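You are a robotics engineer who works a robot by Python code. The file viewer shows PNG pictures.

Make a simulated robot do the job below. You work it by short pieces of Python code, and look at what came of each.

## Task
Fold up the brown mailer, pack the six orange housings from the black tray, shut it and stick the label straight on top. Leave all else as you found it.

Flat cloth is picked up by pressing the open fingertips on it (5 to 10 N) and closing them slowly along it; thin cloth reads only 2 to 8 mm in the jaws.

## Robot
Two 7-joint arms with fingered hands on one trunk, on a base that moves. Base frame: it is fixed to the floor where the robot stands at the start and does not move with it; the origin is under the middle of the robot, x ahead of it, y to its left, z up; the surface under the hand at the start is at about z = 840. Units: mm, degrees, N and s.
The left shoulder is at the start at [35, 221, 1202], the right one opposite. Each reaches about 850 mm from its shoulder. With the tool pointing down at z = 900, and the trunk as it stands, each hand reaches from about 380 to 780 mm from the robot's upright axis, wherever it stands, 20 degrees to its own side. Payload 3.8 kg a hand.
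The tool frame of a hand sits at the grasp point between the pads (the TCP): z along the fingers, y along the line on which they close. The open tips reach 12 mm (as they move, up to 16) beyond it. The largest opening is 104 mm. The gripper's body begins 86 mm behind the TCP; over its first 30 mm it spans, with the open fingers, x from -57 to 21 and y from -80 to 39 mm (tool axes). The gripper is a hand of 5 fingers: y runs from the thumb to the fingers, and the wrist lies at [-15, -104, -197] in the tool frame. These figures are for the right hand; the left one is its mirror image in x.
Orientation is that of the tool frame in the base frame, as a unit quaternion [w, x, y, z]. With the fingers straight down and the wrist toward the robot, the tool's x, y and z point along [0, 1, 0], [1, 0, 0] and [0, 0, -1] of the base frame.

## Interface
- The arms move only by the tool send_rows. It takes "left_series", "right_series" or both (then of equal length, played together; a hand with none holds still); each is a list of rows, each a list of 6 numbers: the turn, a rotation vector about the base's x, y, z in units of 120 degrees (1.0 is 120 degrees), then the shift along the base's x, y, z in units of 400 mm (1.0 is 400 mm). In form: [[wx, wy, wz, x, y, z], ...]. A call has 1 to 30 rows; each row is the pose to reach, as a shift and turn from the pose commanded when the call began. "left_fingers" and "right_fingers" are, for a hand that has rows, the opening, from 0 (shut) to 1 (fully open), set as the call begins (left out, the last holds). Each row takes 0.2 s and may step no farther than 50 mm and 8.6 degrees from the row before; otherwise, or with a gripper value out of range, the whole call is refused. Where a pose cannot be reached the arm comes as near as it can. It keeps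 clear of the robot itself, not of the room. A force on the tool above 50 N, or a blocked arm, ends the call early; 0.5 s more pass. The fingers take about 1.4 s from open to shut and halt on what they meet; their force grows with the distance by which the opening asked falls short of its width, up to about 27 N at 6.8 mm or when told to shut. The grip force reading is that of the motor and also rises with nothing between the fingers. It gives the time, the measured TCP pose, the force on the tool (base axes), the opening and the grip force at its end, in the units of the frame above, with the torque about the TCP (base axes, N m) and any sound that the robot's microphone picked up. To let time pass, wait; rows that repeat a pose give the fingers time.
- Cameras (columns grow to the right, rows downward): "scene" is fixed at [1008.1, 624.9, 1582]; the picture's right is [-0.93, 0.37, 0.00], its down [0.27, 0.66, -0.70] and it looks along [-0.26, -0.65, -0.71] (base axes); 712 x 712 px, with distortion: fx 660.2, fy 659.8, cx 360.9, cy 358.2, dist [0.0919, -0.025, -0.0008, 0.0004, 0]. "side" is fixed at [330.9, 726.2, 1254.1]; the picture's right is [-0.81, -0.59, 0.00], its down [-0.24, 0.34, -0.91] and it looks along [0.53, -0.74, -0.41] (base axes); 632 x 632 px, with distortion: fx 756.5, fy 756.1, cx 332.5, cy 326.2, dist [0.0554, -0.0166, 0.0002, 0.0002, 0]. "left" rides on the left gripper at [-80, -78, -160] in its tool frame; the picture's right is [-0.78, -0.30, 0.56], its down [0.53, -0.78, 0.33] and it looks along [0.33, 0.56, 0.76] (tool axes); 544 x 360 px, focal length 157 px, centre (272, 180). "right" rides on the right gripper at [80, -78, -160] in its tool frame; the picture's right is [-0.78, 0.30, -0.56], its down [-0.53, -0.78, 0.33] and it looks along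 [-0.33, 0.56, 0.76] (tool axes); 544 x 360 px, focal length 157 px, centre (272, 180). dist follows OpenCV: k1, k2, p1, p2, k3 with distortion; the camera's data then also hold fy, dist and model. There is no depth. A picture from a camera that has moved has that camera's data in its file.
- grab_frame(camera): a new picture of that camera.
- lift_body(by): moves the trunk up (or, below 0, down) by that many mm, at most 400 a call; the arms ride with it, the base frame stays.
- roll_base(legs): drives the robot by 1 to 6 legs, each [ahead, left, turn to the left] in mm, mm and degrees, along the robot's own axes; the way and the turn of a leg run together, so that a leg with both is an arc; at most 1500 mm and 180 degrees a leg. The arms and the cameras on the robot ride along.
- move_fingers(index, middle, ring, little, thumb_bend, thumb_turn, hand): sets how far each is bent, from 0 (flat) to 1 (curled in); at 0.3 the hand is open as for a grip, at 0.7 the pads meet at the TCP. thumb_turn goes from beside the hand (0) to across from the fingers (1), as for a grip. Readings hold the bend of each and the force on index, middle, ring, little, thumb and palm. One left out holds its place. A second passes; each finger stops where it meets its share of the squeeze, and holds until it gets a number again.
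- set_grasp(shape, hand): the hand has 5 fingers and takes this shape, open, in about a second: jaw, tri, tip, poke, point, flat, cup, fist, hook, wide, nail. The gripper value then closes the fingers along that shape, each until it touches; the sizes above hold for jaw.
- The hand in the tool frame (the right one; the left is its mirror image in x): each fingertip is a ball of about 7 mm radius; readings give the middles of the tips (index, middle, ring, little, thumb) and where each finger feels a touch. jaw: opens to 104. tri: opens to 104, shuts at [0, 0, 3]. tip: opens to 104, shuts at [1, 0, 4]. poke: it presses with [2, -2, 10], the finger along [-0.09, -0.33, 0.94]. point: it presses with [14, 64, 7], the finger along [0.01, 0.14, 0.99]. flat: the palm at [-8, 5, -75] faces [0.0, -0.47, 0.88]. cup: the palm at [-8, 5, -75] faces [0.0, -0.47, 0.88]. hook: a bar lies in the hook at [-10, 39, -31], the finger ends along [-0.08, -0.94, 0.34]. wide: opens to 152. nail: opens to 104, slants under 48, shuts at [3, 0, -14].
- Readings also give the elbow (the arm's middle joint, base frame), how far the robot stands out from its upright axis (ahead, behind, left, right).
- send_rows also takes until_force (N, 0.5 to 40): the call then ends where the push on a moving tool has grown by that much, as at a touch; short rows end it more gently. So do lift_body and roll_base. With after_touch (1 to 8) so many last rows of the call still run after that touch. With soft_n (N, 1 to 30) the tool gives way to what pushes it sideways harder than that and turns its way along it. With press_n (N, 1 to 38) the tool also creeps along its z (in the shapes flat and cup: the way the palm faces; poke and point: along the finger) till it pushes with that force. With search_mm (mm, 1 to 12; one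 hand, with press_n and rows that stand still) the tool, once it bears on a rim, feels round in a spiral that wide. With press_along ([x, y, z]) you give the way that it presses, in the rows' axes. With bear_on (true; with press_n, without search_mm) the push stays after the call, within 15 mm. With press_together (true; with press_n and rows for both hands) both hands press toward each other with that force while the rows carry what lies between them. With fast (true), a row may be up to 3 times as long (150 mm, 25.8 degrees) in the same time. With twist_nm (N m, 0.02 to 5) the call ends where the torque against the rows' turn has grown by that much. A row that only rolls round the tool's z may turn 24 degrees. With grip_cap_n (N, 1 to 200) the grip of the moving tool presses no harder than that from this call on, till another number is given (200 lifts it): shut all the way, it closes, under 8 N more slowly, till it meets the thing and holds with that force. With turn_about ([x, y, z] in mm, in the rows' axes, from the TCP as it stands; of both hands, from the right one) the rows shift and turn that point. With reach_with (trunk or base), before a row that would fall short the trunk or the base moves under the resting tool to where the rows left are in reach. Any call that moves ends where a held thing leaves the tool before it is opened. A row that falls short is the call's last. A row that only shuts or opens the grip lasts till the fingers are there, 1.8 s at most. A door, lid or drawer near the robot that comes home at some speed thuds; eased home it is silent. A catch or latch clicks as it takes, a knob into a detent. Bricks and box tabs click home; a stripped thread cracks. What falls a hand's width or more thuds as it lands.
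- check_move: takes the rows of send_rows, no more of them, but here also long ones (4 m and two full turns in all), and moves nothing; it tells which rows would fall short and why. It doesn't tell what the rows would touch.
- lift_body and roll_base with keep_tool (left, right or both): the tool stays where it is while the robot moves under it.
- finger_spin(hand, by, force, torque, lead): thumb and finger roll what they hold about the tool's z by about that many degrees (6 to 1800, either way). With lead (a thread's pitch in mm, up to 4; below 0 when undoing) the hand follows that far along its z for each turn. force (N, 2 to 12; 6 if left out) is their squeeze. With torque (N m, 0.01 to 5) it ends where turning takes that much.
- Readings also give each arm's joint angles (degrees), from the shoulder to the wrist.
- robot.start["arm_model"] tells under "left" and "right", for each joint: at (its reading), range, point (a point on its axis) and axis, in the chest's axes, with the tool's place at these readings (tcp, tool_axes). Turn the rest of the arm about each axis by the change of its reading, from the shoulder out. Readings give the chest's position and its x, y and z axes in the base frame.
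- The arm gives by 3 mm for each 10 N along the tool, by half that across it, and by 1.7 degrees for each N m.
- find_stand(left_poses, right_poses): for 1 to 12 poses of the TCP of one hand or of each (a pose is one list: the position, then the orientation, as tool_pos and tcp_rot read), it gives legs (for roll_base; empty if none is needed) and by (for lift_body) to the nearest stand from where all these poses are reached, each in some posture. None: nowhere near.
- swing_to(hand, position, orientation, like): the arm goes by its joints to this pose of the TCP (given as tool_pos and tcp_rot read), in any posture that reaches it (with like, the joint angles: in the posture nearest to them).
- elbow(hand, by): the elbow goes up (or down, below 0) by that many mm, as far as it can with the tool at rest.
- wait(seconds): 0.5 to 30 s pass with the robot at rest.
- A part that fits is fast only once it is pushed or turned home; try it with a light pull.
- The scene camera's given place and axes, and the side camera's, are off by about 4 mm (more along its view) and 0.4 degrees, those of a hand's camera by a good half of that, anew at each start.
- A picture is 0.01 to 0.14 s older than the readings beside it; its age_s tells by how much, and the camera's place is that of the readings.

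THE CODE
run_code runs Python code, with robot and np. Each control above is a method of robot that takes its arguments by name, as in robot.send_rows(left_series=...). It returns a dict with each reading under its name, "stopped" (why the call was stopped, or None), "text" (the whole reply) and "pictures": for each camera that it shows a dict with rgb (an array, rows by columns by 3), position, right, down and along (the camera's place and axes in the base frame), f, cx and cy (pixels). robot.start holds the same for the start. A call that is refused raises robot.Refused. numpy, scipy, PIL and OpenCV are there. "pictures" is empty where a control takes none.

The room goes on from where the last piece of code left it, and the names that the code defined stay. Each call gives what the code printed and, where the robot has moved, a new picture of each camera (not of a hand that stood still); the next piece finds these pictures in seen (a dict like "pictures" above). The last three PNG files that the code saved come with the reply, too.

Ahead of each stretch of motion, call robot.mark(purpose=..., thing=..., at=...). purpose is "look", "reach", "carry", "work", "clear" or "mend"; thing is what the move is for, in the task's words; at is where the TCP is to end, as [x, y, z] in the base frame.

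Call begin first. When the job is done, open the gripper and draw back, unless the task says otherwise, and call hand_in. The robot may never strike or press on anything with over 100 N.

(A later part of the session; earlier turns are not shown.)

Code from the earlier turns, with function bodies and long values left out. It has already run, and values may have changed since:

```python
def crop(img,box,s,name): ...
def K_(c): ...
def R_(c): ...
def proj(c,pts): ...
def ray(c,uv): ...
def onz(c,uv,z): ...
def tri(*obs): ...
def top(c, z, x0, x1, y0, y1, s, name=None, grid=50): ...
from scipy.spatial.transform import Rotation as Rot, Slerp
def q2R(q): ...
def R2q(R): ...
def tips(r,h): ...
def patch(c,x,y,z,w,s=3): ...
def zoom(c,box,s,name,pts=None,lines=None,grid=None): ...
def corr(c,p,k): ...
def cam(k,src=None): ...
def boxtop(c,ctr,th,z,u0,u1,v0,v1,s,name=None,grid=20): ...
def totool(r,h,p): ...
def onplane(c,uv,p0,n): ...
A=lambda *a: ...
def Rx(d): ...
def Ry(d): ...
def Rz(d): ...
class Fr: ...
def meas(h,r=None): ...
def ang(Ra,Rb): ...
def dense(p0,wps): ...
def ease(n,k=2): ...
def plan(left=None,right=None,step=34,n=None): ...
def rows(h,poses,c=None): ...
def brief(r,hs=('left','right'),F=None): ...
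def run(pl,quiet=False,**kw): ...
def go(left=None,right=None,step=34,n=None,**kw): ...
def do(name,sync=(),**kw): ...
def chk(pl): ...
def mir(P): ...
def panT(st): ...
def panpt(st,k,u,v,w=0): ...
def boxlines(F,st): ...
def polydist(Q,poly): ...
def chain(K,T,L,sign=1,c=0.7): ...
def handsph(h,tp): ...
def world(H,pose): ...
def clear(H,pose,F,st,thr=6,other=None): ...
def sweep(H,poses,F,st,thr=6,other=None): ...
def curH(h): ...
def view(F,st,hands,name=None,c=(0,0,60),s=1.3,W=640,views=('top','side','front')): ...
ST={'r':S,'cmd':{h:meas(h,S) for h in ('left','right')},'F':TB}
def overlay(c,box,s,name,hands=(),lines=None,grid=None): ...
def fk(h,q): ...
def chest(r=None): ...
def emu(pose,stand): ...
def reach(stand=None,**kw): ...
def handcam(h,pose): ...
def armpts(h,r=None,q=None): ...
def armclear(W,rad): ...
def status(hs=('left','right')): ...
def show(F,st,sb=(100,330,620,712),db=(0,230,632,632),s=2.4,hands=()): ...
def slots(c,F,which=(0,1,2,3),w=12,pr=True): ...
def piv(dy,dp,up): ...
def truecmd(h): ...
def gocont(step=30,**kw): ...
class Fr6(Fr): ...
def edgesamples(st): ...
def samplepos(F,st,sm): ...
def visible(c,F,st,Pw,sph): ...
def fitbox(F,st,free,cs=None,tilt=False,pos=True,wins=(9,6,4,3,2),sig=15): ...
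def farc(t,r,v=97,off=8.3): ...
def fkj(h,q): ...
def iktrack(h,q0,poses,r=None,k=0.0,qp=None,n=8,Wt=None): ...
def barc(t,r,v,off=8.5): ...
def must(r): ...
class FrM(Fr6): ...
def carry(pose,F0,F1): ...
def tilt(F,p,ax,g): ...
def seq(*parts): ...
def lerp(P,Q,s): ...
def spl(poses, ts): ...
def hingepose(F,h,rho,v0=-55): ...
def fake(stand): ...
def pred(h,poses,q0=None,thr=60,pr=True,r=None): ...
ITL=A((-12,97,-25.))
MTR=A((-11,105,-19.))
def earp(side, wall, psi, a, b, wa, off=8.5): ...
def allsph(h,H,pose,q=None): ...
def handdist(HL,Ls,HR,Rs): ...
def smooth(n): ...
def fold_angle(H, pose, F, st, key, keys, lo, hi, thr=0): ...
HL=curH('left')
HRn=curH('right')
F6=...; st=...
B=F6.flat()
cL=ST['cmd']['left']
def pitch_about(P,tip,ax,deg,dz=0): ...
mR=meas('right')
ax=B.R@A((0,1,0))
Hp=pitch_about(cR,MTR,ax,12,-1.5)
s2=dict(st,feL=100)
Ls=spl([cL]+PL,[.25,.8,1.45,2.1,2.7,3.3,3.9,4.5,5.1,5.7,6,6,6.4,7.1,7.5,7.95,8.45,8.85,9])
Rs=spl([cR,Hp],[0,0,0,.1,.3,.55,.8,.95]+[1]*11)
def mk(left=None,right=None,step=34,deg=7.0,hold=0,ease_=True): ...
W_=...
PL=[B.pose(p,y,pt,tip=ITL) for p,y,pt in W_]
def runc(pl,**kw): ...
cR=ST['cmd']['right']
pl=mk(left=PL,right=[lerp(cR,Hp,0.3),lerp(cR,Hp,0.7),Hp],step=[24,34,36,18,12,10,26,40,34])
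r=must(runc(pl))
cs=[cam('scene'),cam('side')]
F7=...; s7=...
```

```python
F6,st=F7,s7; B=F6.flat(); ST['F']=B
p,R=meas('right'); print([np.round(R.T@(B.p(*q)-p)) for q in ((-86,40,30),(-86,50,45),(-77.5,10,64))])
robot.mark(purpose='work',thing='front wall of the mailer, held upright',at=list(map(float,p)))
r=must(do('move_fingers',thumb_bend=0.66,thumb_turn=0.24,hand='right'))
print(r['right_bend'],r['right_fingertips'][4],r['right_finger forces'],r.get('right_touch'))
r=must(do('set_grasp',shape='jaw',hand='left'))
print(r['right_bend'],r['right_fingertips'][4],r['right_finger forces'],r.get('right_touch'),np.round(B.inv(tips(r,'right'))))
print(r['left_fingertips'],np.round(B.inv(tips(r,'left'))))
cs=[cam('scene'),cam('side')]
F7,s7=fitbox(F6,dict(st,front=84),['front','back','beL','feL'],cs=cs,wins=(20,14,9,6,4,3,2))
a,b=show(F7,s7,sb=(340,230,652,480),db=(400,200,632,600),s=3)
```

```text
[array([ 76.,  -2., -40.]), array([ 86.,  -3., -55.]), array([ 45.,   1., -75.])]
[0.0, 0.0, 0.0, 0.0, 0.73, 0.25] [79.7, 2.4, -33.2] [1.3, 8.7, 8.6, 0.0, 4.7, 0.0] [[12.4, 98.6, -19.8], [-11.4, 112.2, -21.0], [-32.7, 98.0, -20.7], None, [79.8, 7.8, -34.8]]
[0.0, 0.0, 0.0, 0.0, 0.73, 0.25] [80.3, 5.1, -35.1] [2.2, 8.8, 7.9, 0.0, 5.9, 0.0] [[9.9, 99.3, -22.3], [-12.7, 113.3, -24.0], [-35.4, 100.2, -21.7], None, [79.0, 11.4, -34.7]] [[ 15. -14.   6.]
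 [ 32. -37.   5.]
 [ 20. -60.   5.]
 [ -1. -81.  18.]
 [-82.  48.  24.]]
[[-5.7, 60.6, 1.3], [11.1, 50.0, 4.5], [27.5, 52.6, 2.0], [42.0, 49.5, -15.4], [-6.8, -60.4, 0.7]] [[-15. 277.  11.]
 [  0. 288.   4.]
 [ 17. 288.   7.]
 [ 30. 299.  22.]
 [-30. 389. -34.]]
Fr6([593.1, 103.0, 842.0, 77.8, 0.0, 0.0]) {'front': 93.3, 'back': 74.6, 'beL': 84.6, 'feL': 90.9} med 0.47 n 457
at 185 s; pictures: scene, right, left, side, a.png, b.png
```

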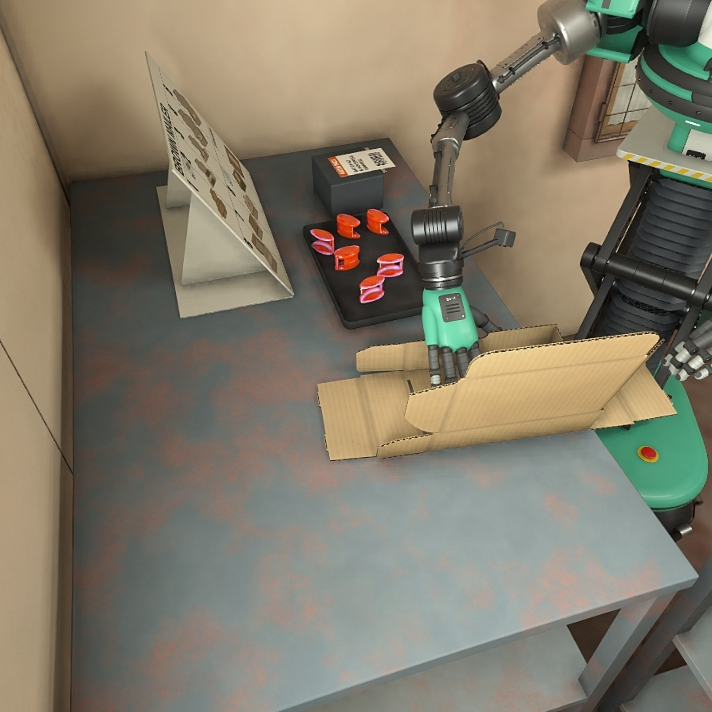

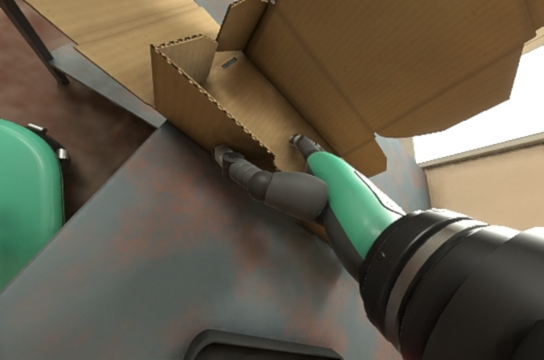

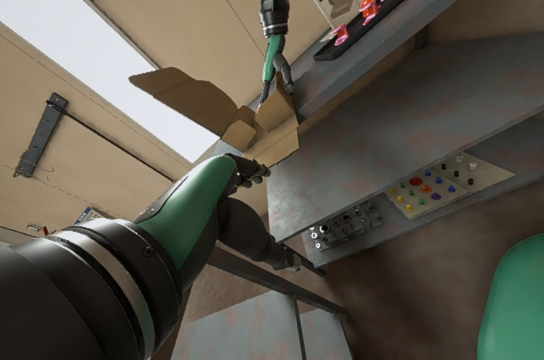

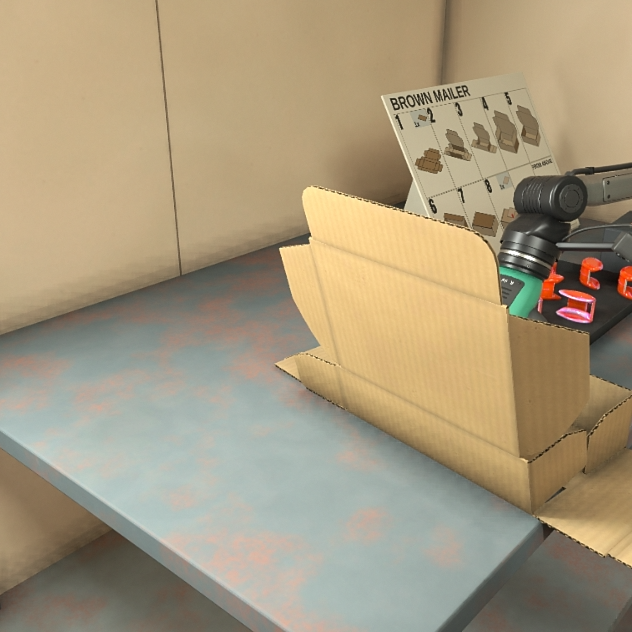

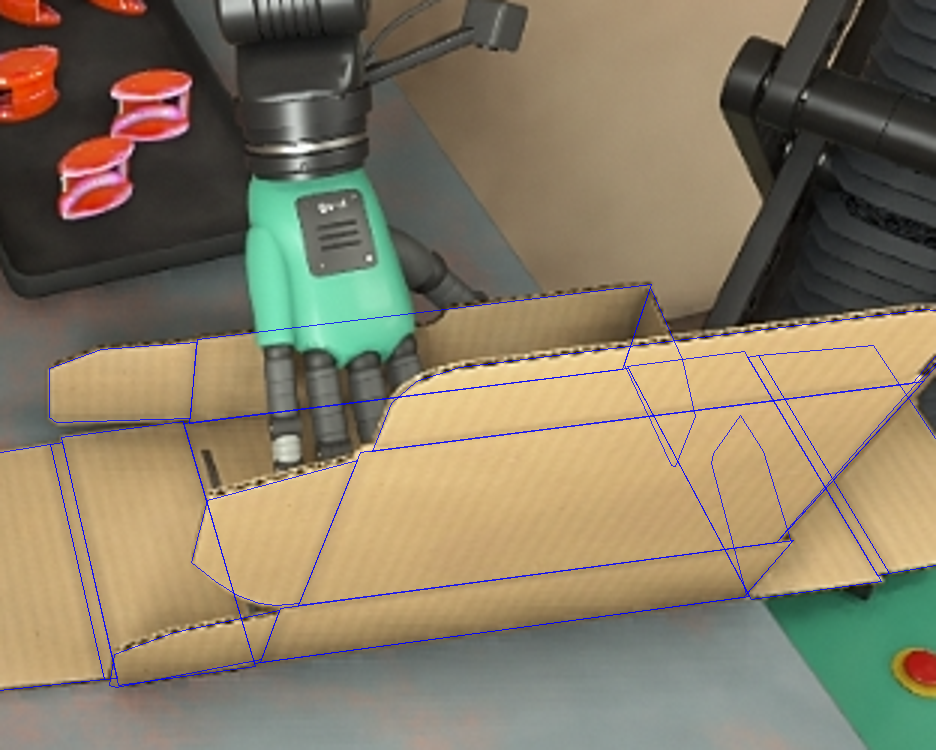

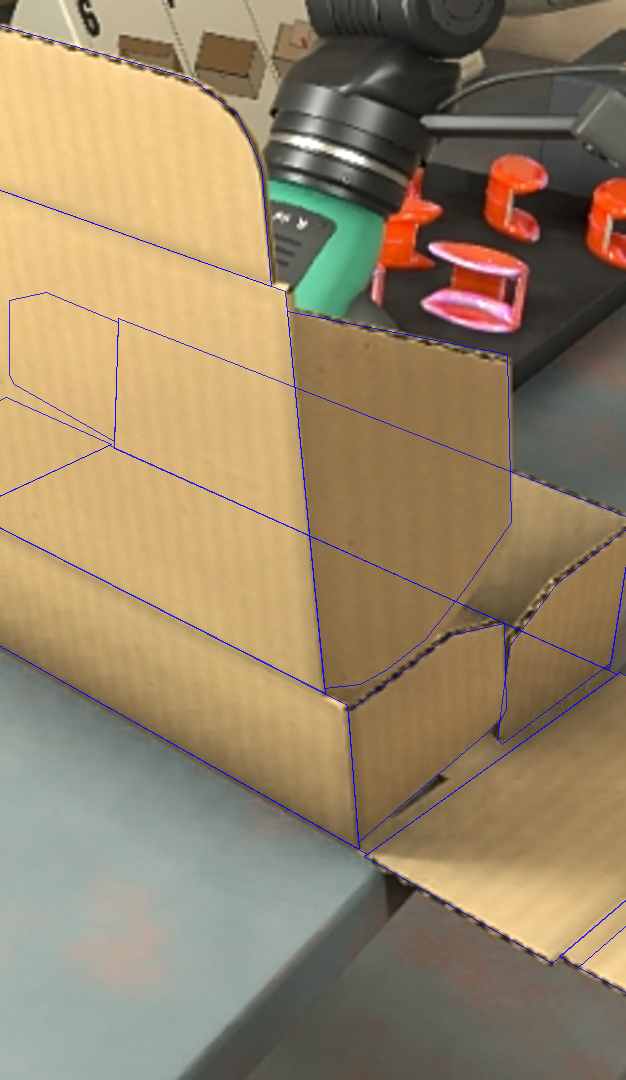

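```python
F6,st=F7,s7; B=F6.flat(); ST['F']=B
def sideA(t,a=48,off=8.5):
    r_=69.5+a; t=np.radians(t); return (118.5+r_*np.cos(t)+off*np.sin(t),1+r_*np.sin(t)-off*np.cos(t))
def sideB(b,a=48,off=8.5):
    b=np.radians(b); return (118.5-6*np.sin(b/2)-a*np.sin(b)+off*np.cos(b),64.5+6*np.cos(b/2)+a*np.cos(b)+off*np.sin(b))
FT1=A((3,59,3.5)); FT2=A((3,30.5,8))
HJ1=handsph('left',[(-6,59,3),(11,59,4),(28,60,0),(43,57,-19),(0,-60,2)]); HJ2=handsph('left',[(-6,30,7),(11,30,8),(27,31,3),(43,31,-12),(0,-31,3)])
u0=-14
WA=[((270,-26),-80,26),((232,-29),-80,28),(sideA(8,46,20),-82,28),(sideA(28,46,14),-84,28),(sideA(48,47,10),-86,28),(sideA(68),-88,28),(sideA(86),-88,28),(sideB(18),-88,28)]
PA=[B.pose((u0,*p),y,pt,tip=FT1) for p,y,pt in WA]
WB=[(sideB(24),-88,34),(sideB(48),-89,30),(sideB(72),-90,22),(sideB(95),-90,13),(sideB(114,49),-90,5),((72,44),-90,0)]
PB=[B.pose((u0,*p),y,pt,tip=FT2) for p,y,pt in WB]
q=pred('left',PA); q=pred('left',PB,q); reach(left=PA+PB)
HRn=curH('right'); pR=meas('right')
print(sweep(HJ1,[ST['cmd']['left']]+PA[:2],B,st,thr=6))
for P,t in zip(PA[2:],(14,31,49,68,86,90)): print(t,clear(HJ1,P,B,dict(st,outL=t,brL=9*(t==90),inL=9*(t==90)),thr=6))
for P,b_ in zip(PB,(24,48,72,95,114,130)): print(b_,clear(HJ2,P,B,dict(st,outL=90,brL=b_/2,inL=b_/2,back=75 if b_<60 else 88),thr=8),handdist(HJ2,[P],HRn,[pR]),clear(HRn,pR,B,dict(st,outL=90,brL=b_/2,inL=b_/2),thr=15).keys().__len__())
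view(B,dict(st,outL=90,brL=57,inL=57,back=88),[(HJ2,PB[4]),(HRn,pR)],'v.png')
```

```text
left q_end [47, 49, -61, 115, 35, -32, 27] margin [62, 72, 86, 17, 129, 83, 125] {}
  left q_end [69, 25, -73, 85, 59, -57, 13] margin [101, 48, 74, 33, 105, 58, 144] {}
every row is in reach
left fingertips at the last pose, as now bent (base frame): [[543.0, 89.0, 891.0], [547.0, 106.0, 890.0], [552.0, 122.0, 894.0], [549.0, 137.0, 911.0], [429.0, 121.0, 894.0]]
near: {'indexP-inL': (5.4, 2), 'indexM-inL': (-0.7, 2), 'indexD-inL': (5.7, 2), 'middleM-inL': (0.9, 2), 'ringM-inL': (2.6, 2), 'ringD-inL': (5.1, 2), 'littleM-inL': (4.5, 2), 'littleD-inL': (1.6, 2)}
{('indexP', 'inL'): (5.4, 2), ('indexM', 'inL'): (-0.7, 2), ('indexD', 'inL'): (5.7, 2), ('middleM', 'inL'): (0.9, 2), ('ringM', 'inL'): (2.6, 2), ('ringD', 'inL'): (5.1, 2), ('littleM', 'inL'): (4.5, 2), ('littleD', 'inL'): (1.6, 2)}
14 {}
31 {}
49 {('indexD', 'inL'): 3.5, ('middleD', 'inL'): 4.6, ('ringD', 'inL'): 3.6}
68 {('indexD', 'inL'): 0.3, ('middleD', 'inL'): 0.8, ('ringD', 'inL'): 0.7}
86 {('indexD', 'inL'): 0.5, ('middleD', 'inL'): 0.7, ('ringD', 'inL'): 2.0}
90 {('indexD', 'inL'): 0.7, ('middleD', 'inL'): 0.5, ('ringD', 'inL'): 3.3}
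24 {('indexD', 'inL'): 1.5, ('middleD', 'inL'): 1.2, ('ringD', 'inL'): 5.4} [112] 19
48 {('indexD', 'inL'): 1.7, ('middleD', 'inL'): 0.9, ('ringD', 'inL'): 5.7} [95] 19
72 {('thumbD', 'outL'): 6.7, ('thumbD', 'brL'): 6.7, ('indexD', 'inL'): 1.7, ('middleD', 'inL'): 0.7, ('ringD', 'inL'): 5.7, ('thumbD', 'inL'): 7.6} [78] 19
95 {('thumbD', 'feL'): 7.4, ('thumbD', 'outL'): -0.8, ('thumbD', 'brL'): -0.8, ('indexD', 'inL'): 1.5, ('middleD', 'inL'): 0.5, ('ringD', 'inL'): 5.6, ('thumbD', 'inL'): 4.4} [67] 19
114 {('thumbD', 'feL'): 3.9, ('thumbD', 'outL'): -0.5, ('thumbD', 'brL'): 3.0, ('indexD', 'inL'): 1.3, ('middleD', 'inL'): 0.4, ('ringD', 'inL'): 5.3} [58] 19
130 {('thumbD', 'outL'): 6.1, ('indexD', 'inL'): 1.4, ('middleD', 'inL'): 0.6, ('ringD', 'inL'): 5.1} [56] 19
at 187 s; pictures: scene, side, v.png
```

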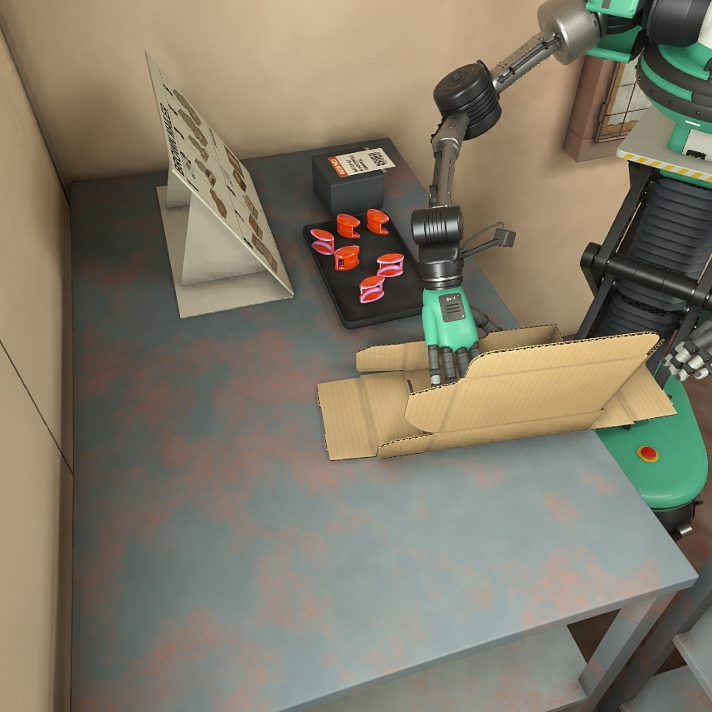

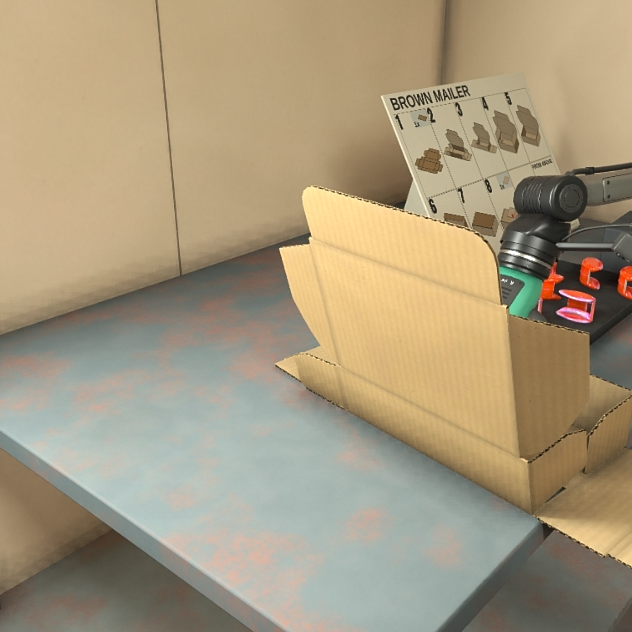

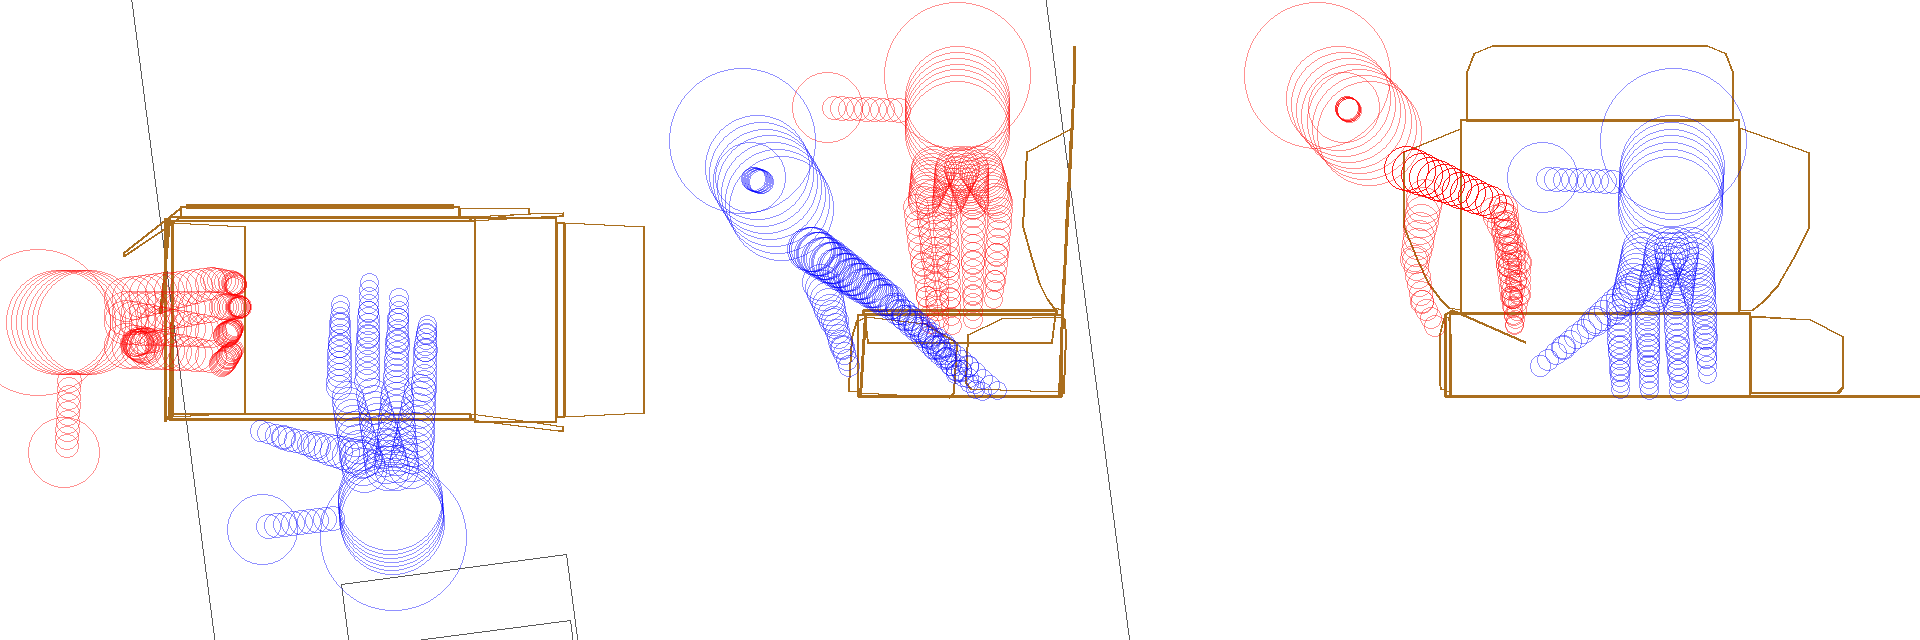

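```python
WA[0]=((272,-29),-80,26); WA[1]=((232,-32),-80,28)
PA=[B.pose((u0,*p),y,pt,tip=FT1) for p,y,pt in WA]
pl=mk(left=PA,step=[28,26,26,28,28,28,26,20])
robot.mark(purpose='work',thing='left side wall of the mailer',at=list(map(float,PA[-1][0])))
r=must(runc(pl))
print(r['left_finger forces'],np.round(B.inv(tips(r,'left'))),r['right_finger forces'])
cs=[cam('scene'),cam('side')]
F7,s7=fitbox(F6,dict(st,outL=90,brL=9,inL=9),['back','outL','inL'],cs=cs,wins=(14,9,6,4,3,2))
a,b=show(F7,s7,sb=(400,200,712,480),db=(400,200,632,600),s=3)
l=robot.grab_frame(camera='right')['pictures']['right']['rgb']; crop(l,(60,0,340,180),4,'c.png')
```

```text
t 191.1 stopped: None
  left tcp [-20.34 167.3   94.5 ] err [-1.47  2.89  0.41] 0.5deg F [0.26 1.18 0.7 ] gap 95.4 ff [0.8, 0.5, 0.0, 0.0, 0.0, 0.1] elb [ 35. 678. 213.]
   left_touch : [[-9.2, 64.5, 7.6], [7.2, 62.3, 11.4], None, None, None]
   right_touch : [[11.9, 98.4, -21.3], [-11.8, 111.5, -21.8], [-33.9, 98.4, -21.0], None, [78.6, 9.9, -34.9]]
   left joints allow a turn about the tool's z of : [20.0, -120.0]
   stops so far : 2
[0.8, 0.5, 0.0, 0.0, 0.0, 0.1] [[-24. 114. 120.]
 [ -8. 113. 119.]
 [  9. 115. 123.]
 [ 23. 128. 137.]
 [-21. 219.  66.]] [2.0, 8.0, 9.3, 0.0, 6.0, 0.1]
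Fr6([592.6, 103.8, 842.0, 77.6, 0.0, 0.0]) {'back': 74.5, 'outL': 90.3, 'inL': 6.5} med 0.47 n 432
at 193 s; pictures: scene, left, side, a.png, b.png, c.png
```

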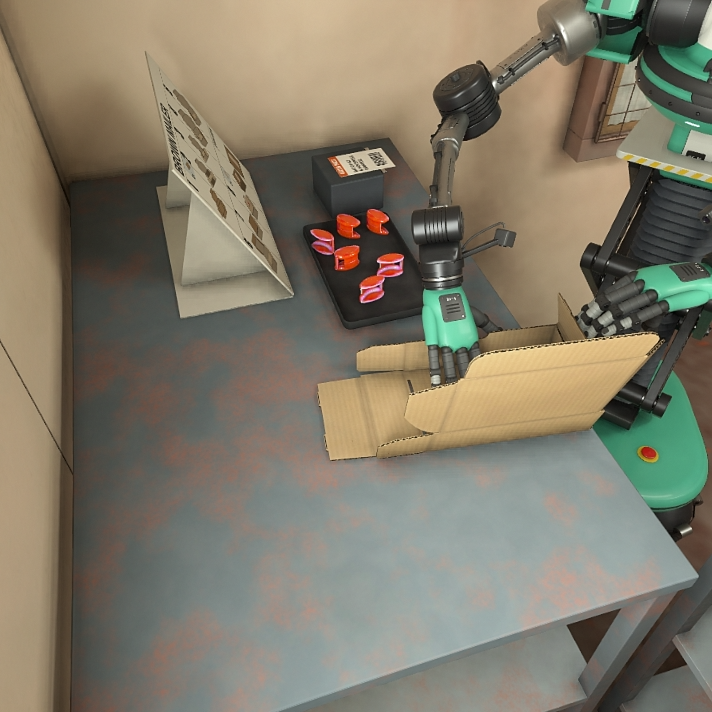

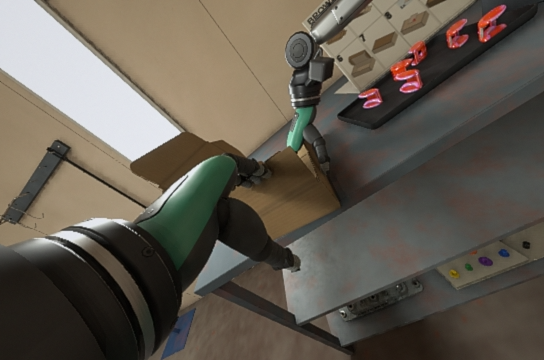

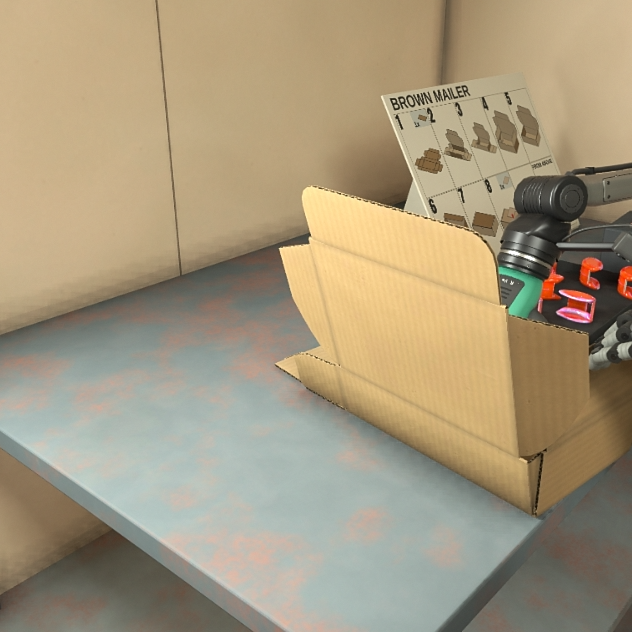

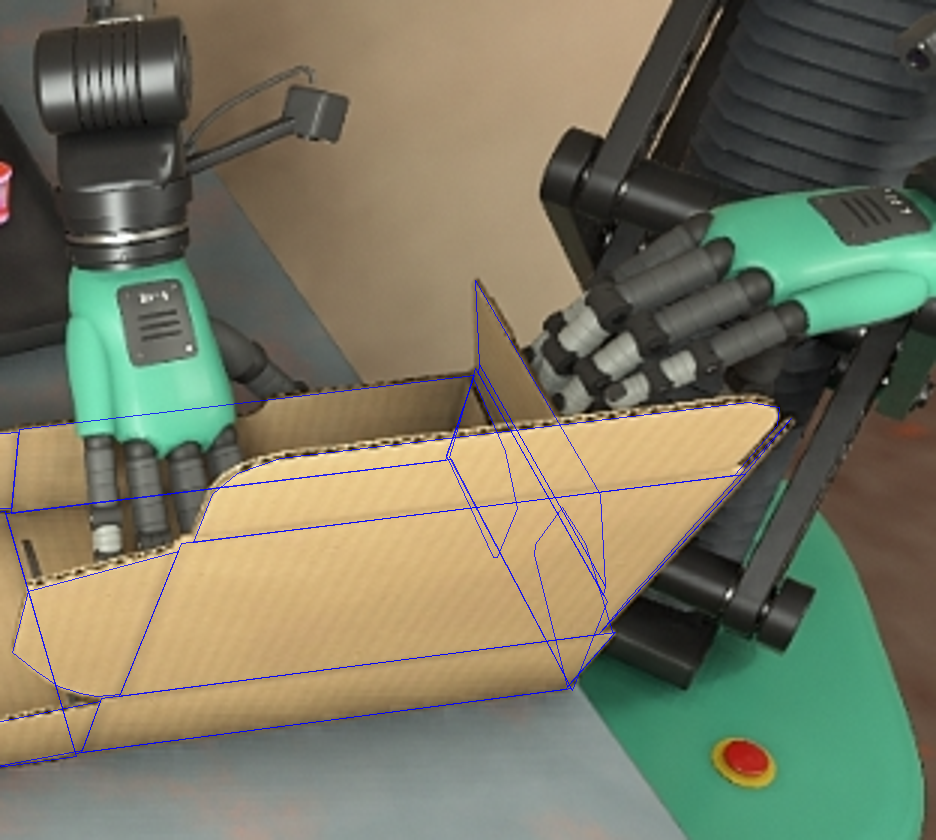

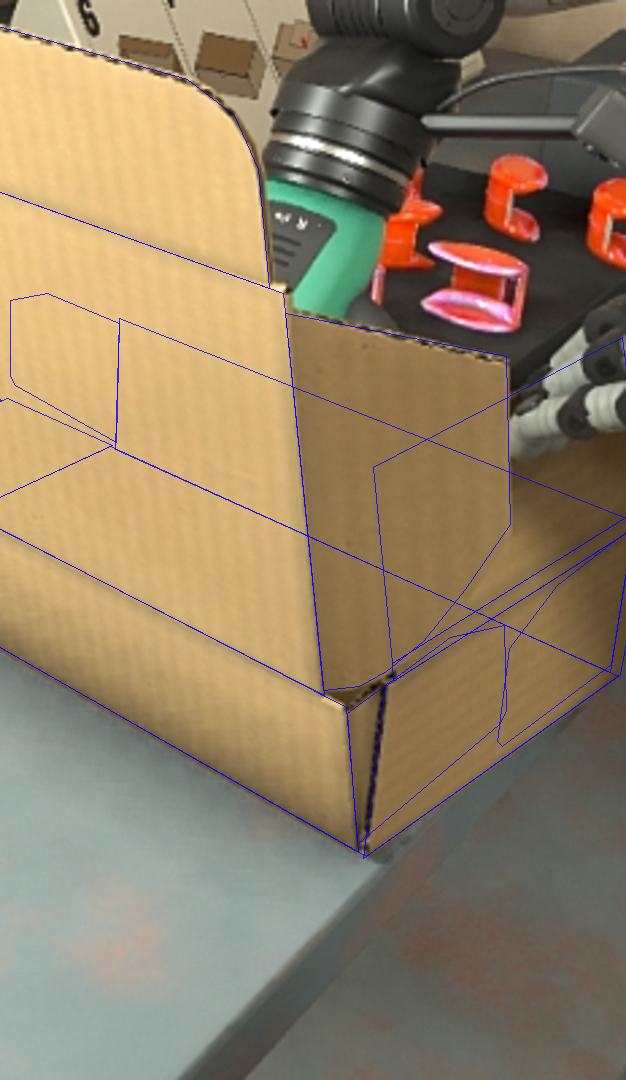

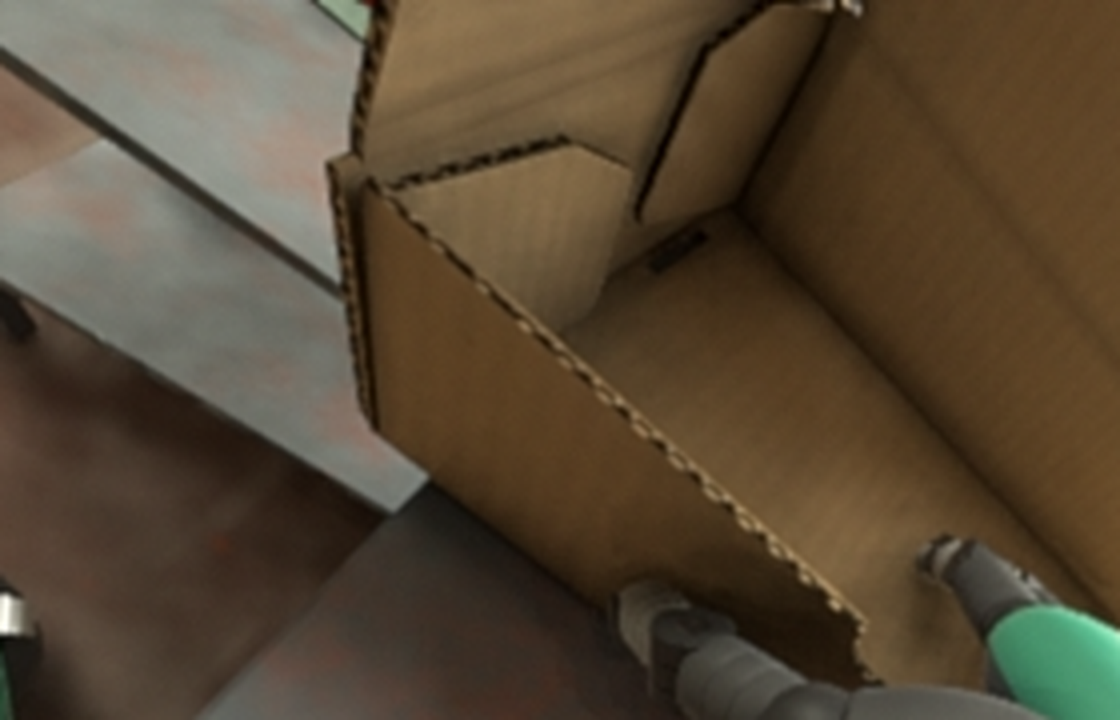

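```python
F6=F7; B=F6.flat(); ST['F']=B
FT2=A((3,32,8))
WB=[(sideB(24,47),-88,33),(sideB(48,47),-89,30),(sideB(72,47),-90,22),(sideB(95,47),-90,13),(sideB(114,48),-90,5),((72,44),-90,0)]
PB=[B.pose((u0,*p),y,pt,tip=FT2) for p,y,pt in WB]
pl=mk(left=PB[:4],step=[18,14,14,14],deg=5)
robot.mark(purpose='work',thing='left side wall of the mailer, rolled over the ears',at=list(map(float,PB[-1][0])))
r=must(runc(pl,left_fingers=0.48))
print(r['left_finger forces'],np.round(B.inv(tips(r,'left'))),r['right_finger forces'],r['left_fingertips'])
cs=[cam('scene'),cam('side')]
F7,s7=fitbox(F6,dict(st,back=80,outL=90,brL=47,inL=47),['back','outL','inL'],cs=cs,wins=(14,9,6,4,3,2))
overlay(cs[1],(452,330,632,540),5,'a.png',(),None); overlay(cs[0],(480,260,660,440),5,'b.png',(),boxlines(F7,s7))
l=robot.grab_frame(camera='right')['pictures']['right']['rgb']; crop(l,(100,0,340,160),4.5,'c.png')
```

```text
t 195.3 stopped: None
  left tcp [-17.94 102.64  75.2 ] err [-0.94  3.14  1.68] 0.6deg F [-1.33  1.86  4.2 ] gap 50.4 ff [0.1, 3.8, 0.1, 0.0, 0.0, 0.0] elb [ 40. 573. 232.]
   left_touch : [None, [7.6, 29.5, 11.5], None, None, None]
   right_touch : [[12.4, 98.0, -21.7], [-12.3, 112.3, -21.5], [-34.8, 98.5, -21.4], None, [79.2, 10.1, -35.0]]
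   left joints allow a turn about the tool's z of : [110.0, -120.0]
   stops so far : 2
[0.1, 3.8, 0.1, 0.0, 0.0, 0.0] [[-24.  70.  78.]
 [ -7.  72.  80.]
 [ 11.  70.  83.]
 [ 25.  71.  96.]
 [-18. 133.  65.]] [1.9, 8.0, 9.1, 0.0, 5.9, 0.1] [[-5.9, 32.7, 4.9], [11.2, 31.2, 3.0], [28.9, 33.2, 0.0], [43.4, 34.9, -12.8], [-0.1, -32.2, 3.2]]
Fr6([592.2, 104.6, 842.0, 77.3, 0.0, 0.0]) {'back': 75.6, 'outL': 90.1, 'inL': 237.1} med 0.5 n 416
at 195 s; pictures: scene, left, side, a.png, b.png, c.png
```

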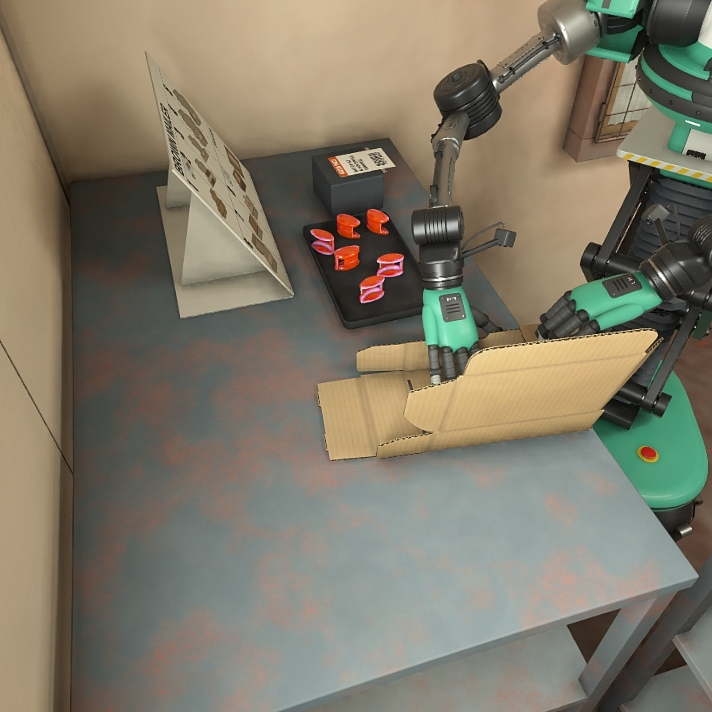

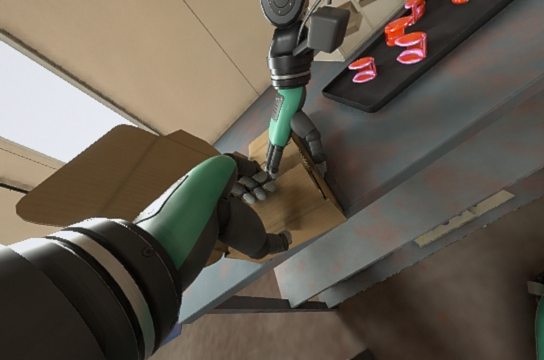

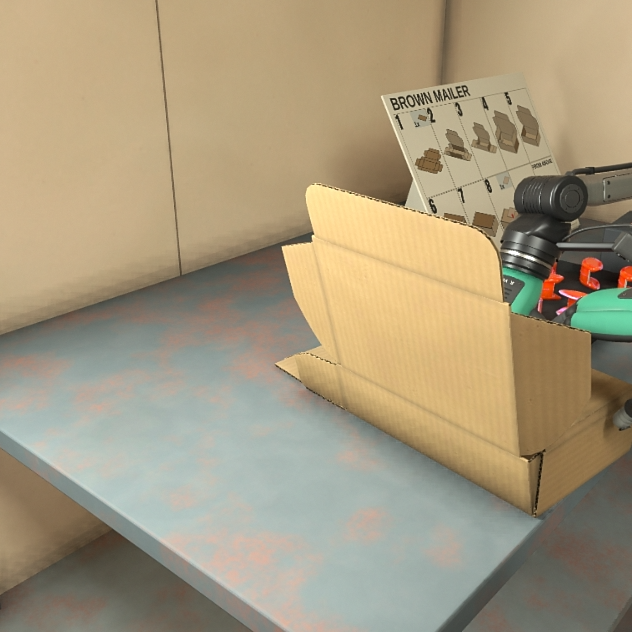

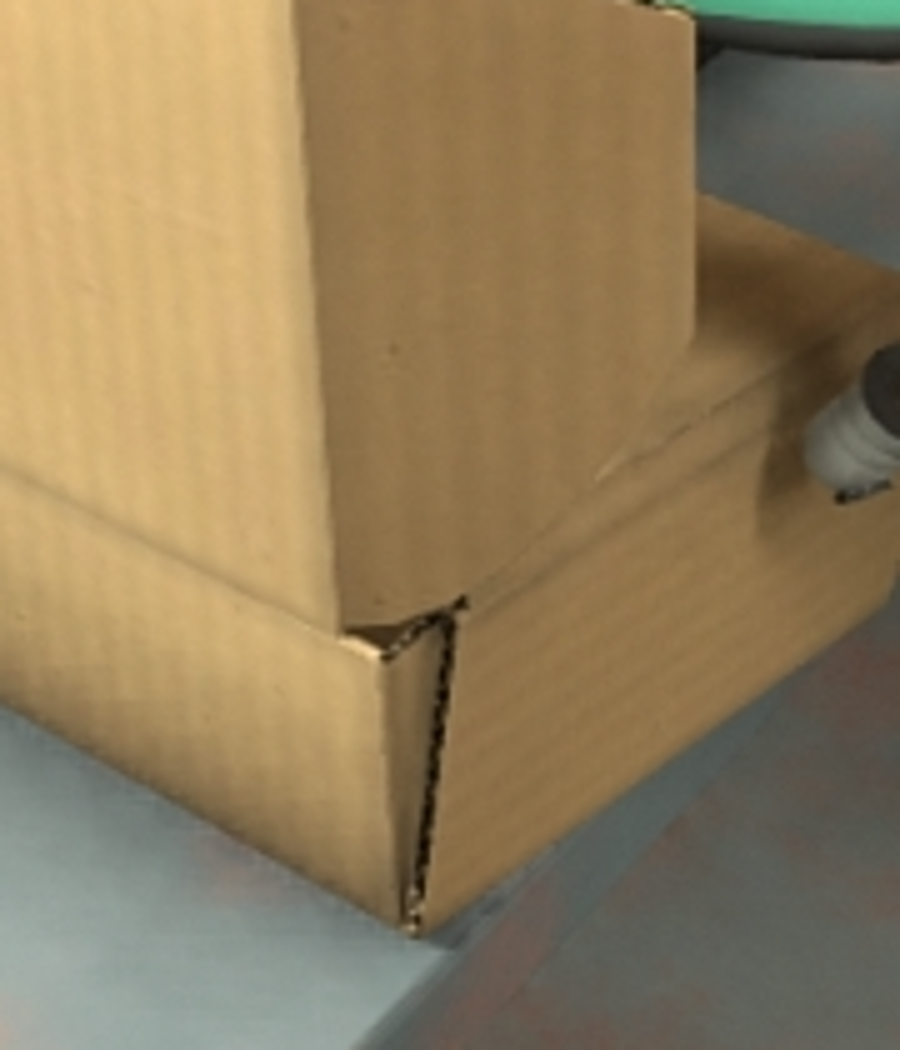

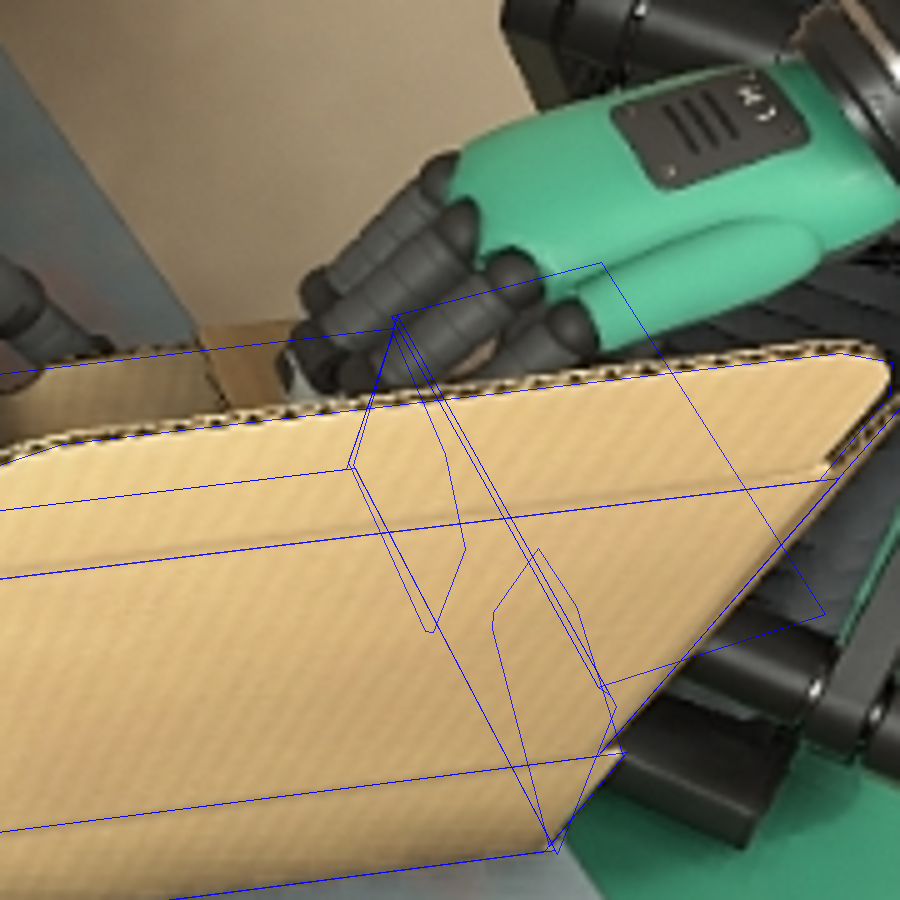

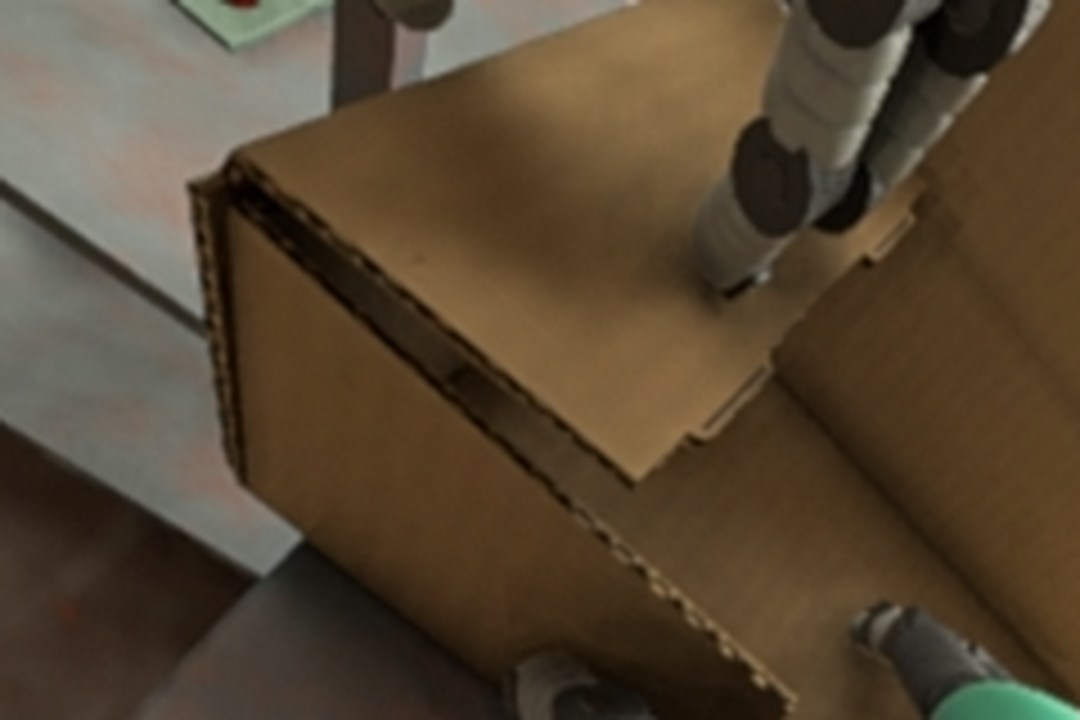

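```python
r=must(do('move_fingers',thumb_bend=0.60,hand='right'))
print(r['right_finger forces'],np.round(B.inv(tips(r,'right')[4])))
F7,s7=fitbox(F6,dict(st,front=87,back=76,outL=90,brL=43,inL=43),['front','back'],wins=(9,6,4,3,2))
B=F7.flat(); ST['F']=B
FT2=A((3,32,4))
WB=[(sideB(98,47),-90,12),(sideB(114,48),-90,5),((71,44),-90,0)]
PB=[B.pose((u0,*p),y,pt,tip=FT2) for p,y,pt in WB]
pl=mk(left=PB,step=11,deg=4)
r=must(runc(pl))
print(r['left_finger forces'],np.round(B.inv(tips(r,'left'))),r['right_finger forces'])
cs=[cam('scene'),cam('side')]
F7,s7=fitbox(F7,dict(s7,back=82,outL=86,brL=65,inL=65),['front','back','outL'],cs=cs,wins=(14,9,6,4,3,2))
overlay(cs[1],(452,330,632,540),5,'a.png',(),None)
l=robot.grab_frame(camera='right')['pictures']['right']['rgb']; crop(l,(100,0,340,160),4.5,'c.png')
```

```text
[0.1, 11.5, 7.6, 0.0, 0.0, 0.1] [-94.  47.  30.]
Fr6([592.5, 104.3, 842.0, 77.4, 0.0, 0.0]) {'front': 92.4, 'back': 75.6} med 0.49 n 406
t 198.3 stopped: None
  left tcp [-17.23  99.19  68.5 ] err [-0.23 -3.81 20.5 ] 2.8deg F [ 0.06 -1.63 27.5 ] gap 51.3 ff [3.8, 23.0, 0.0, 0.0, 0.0, 0.0] elb [ 32. 537. 247.]
   left_touch : [[-9.5, 35.2, 12.1], [8.5, 29.9, 9.8], None, None, None]
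   right_touch : [[11.9, 96.8, -20.0], [-10.8, 112.2, -22.2], [-33.7, 101.1, -21.1], None, None]
   left joints allow a turn about the tool's z of : [80.0, -130.0]
   stops so far : 2
[3.8, 23.0, 0.0, 0.0, 0.0, 0.0] [[-24.  66.  66.]
 [ -7.  68.  67.]
 [ 11.  66.  70.]
 [ 26.  64.  83.]
 [-17. 131.  64.]] [4.8, 12.7, 0.7, 0.0, 0.0, 0.0]
Fr6([592.3, 104.7, 842.0, 77.4, 0.0, 0.0]) {'front': 91.6, 'back': 76.7, 'outL': 90.3} med 0.49 n 422
at 198 s; pictures: scene, right, left, side, a.png, c.png
```

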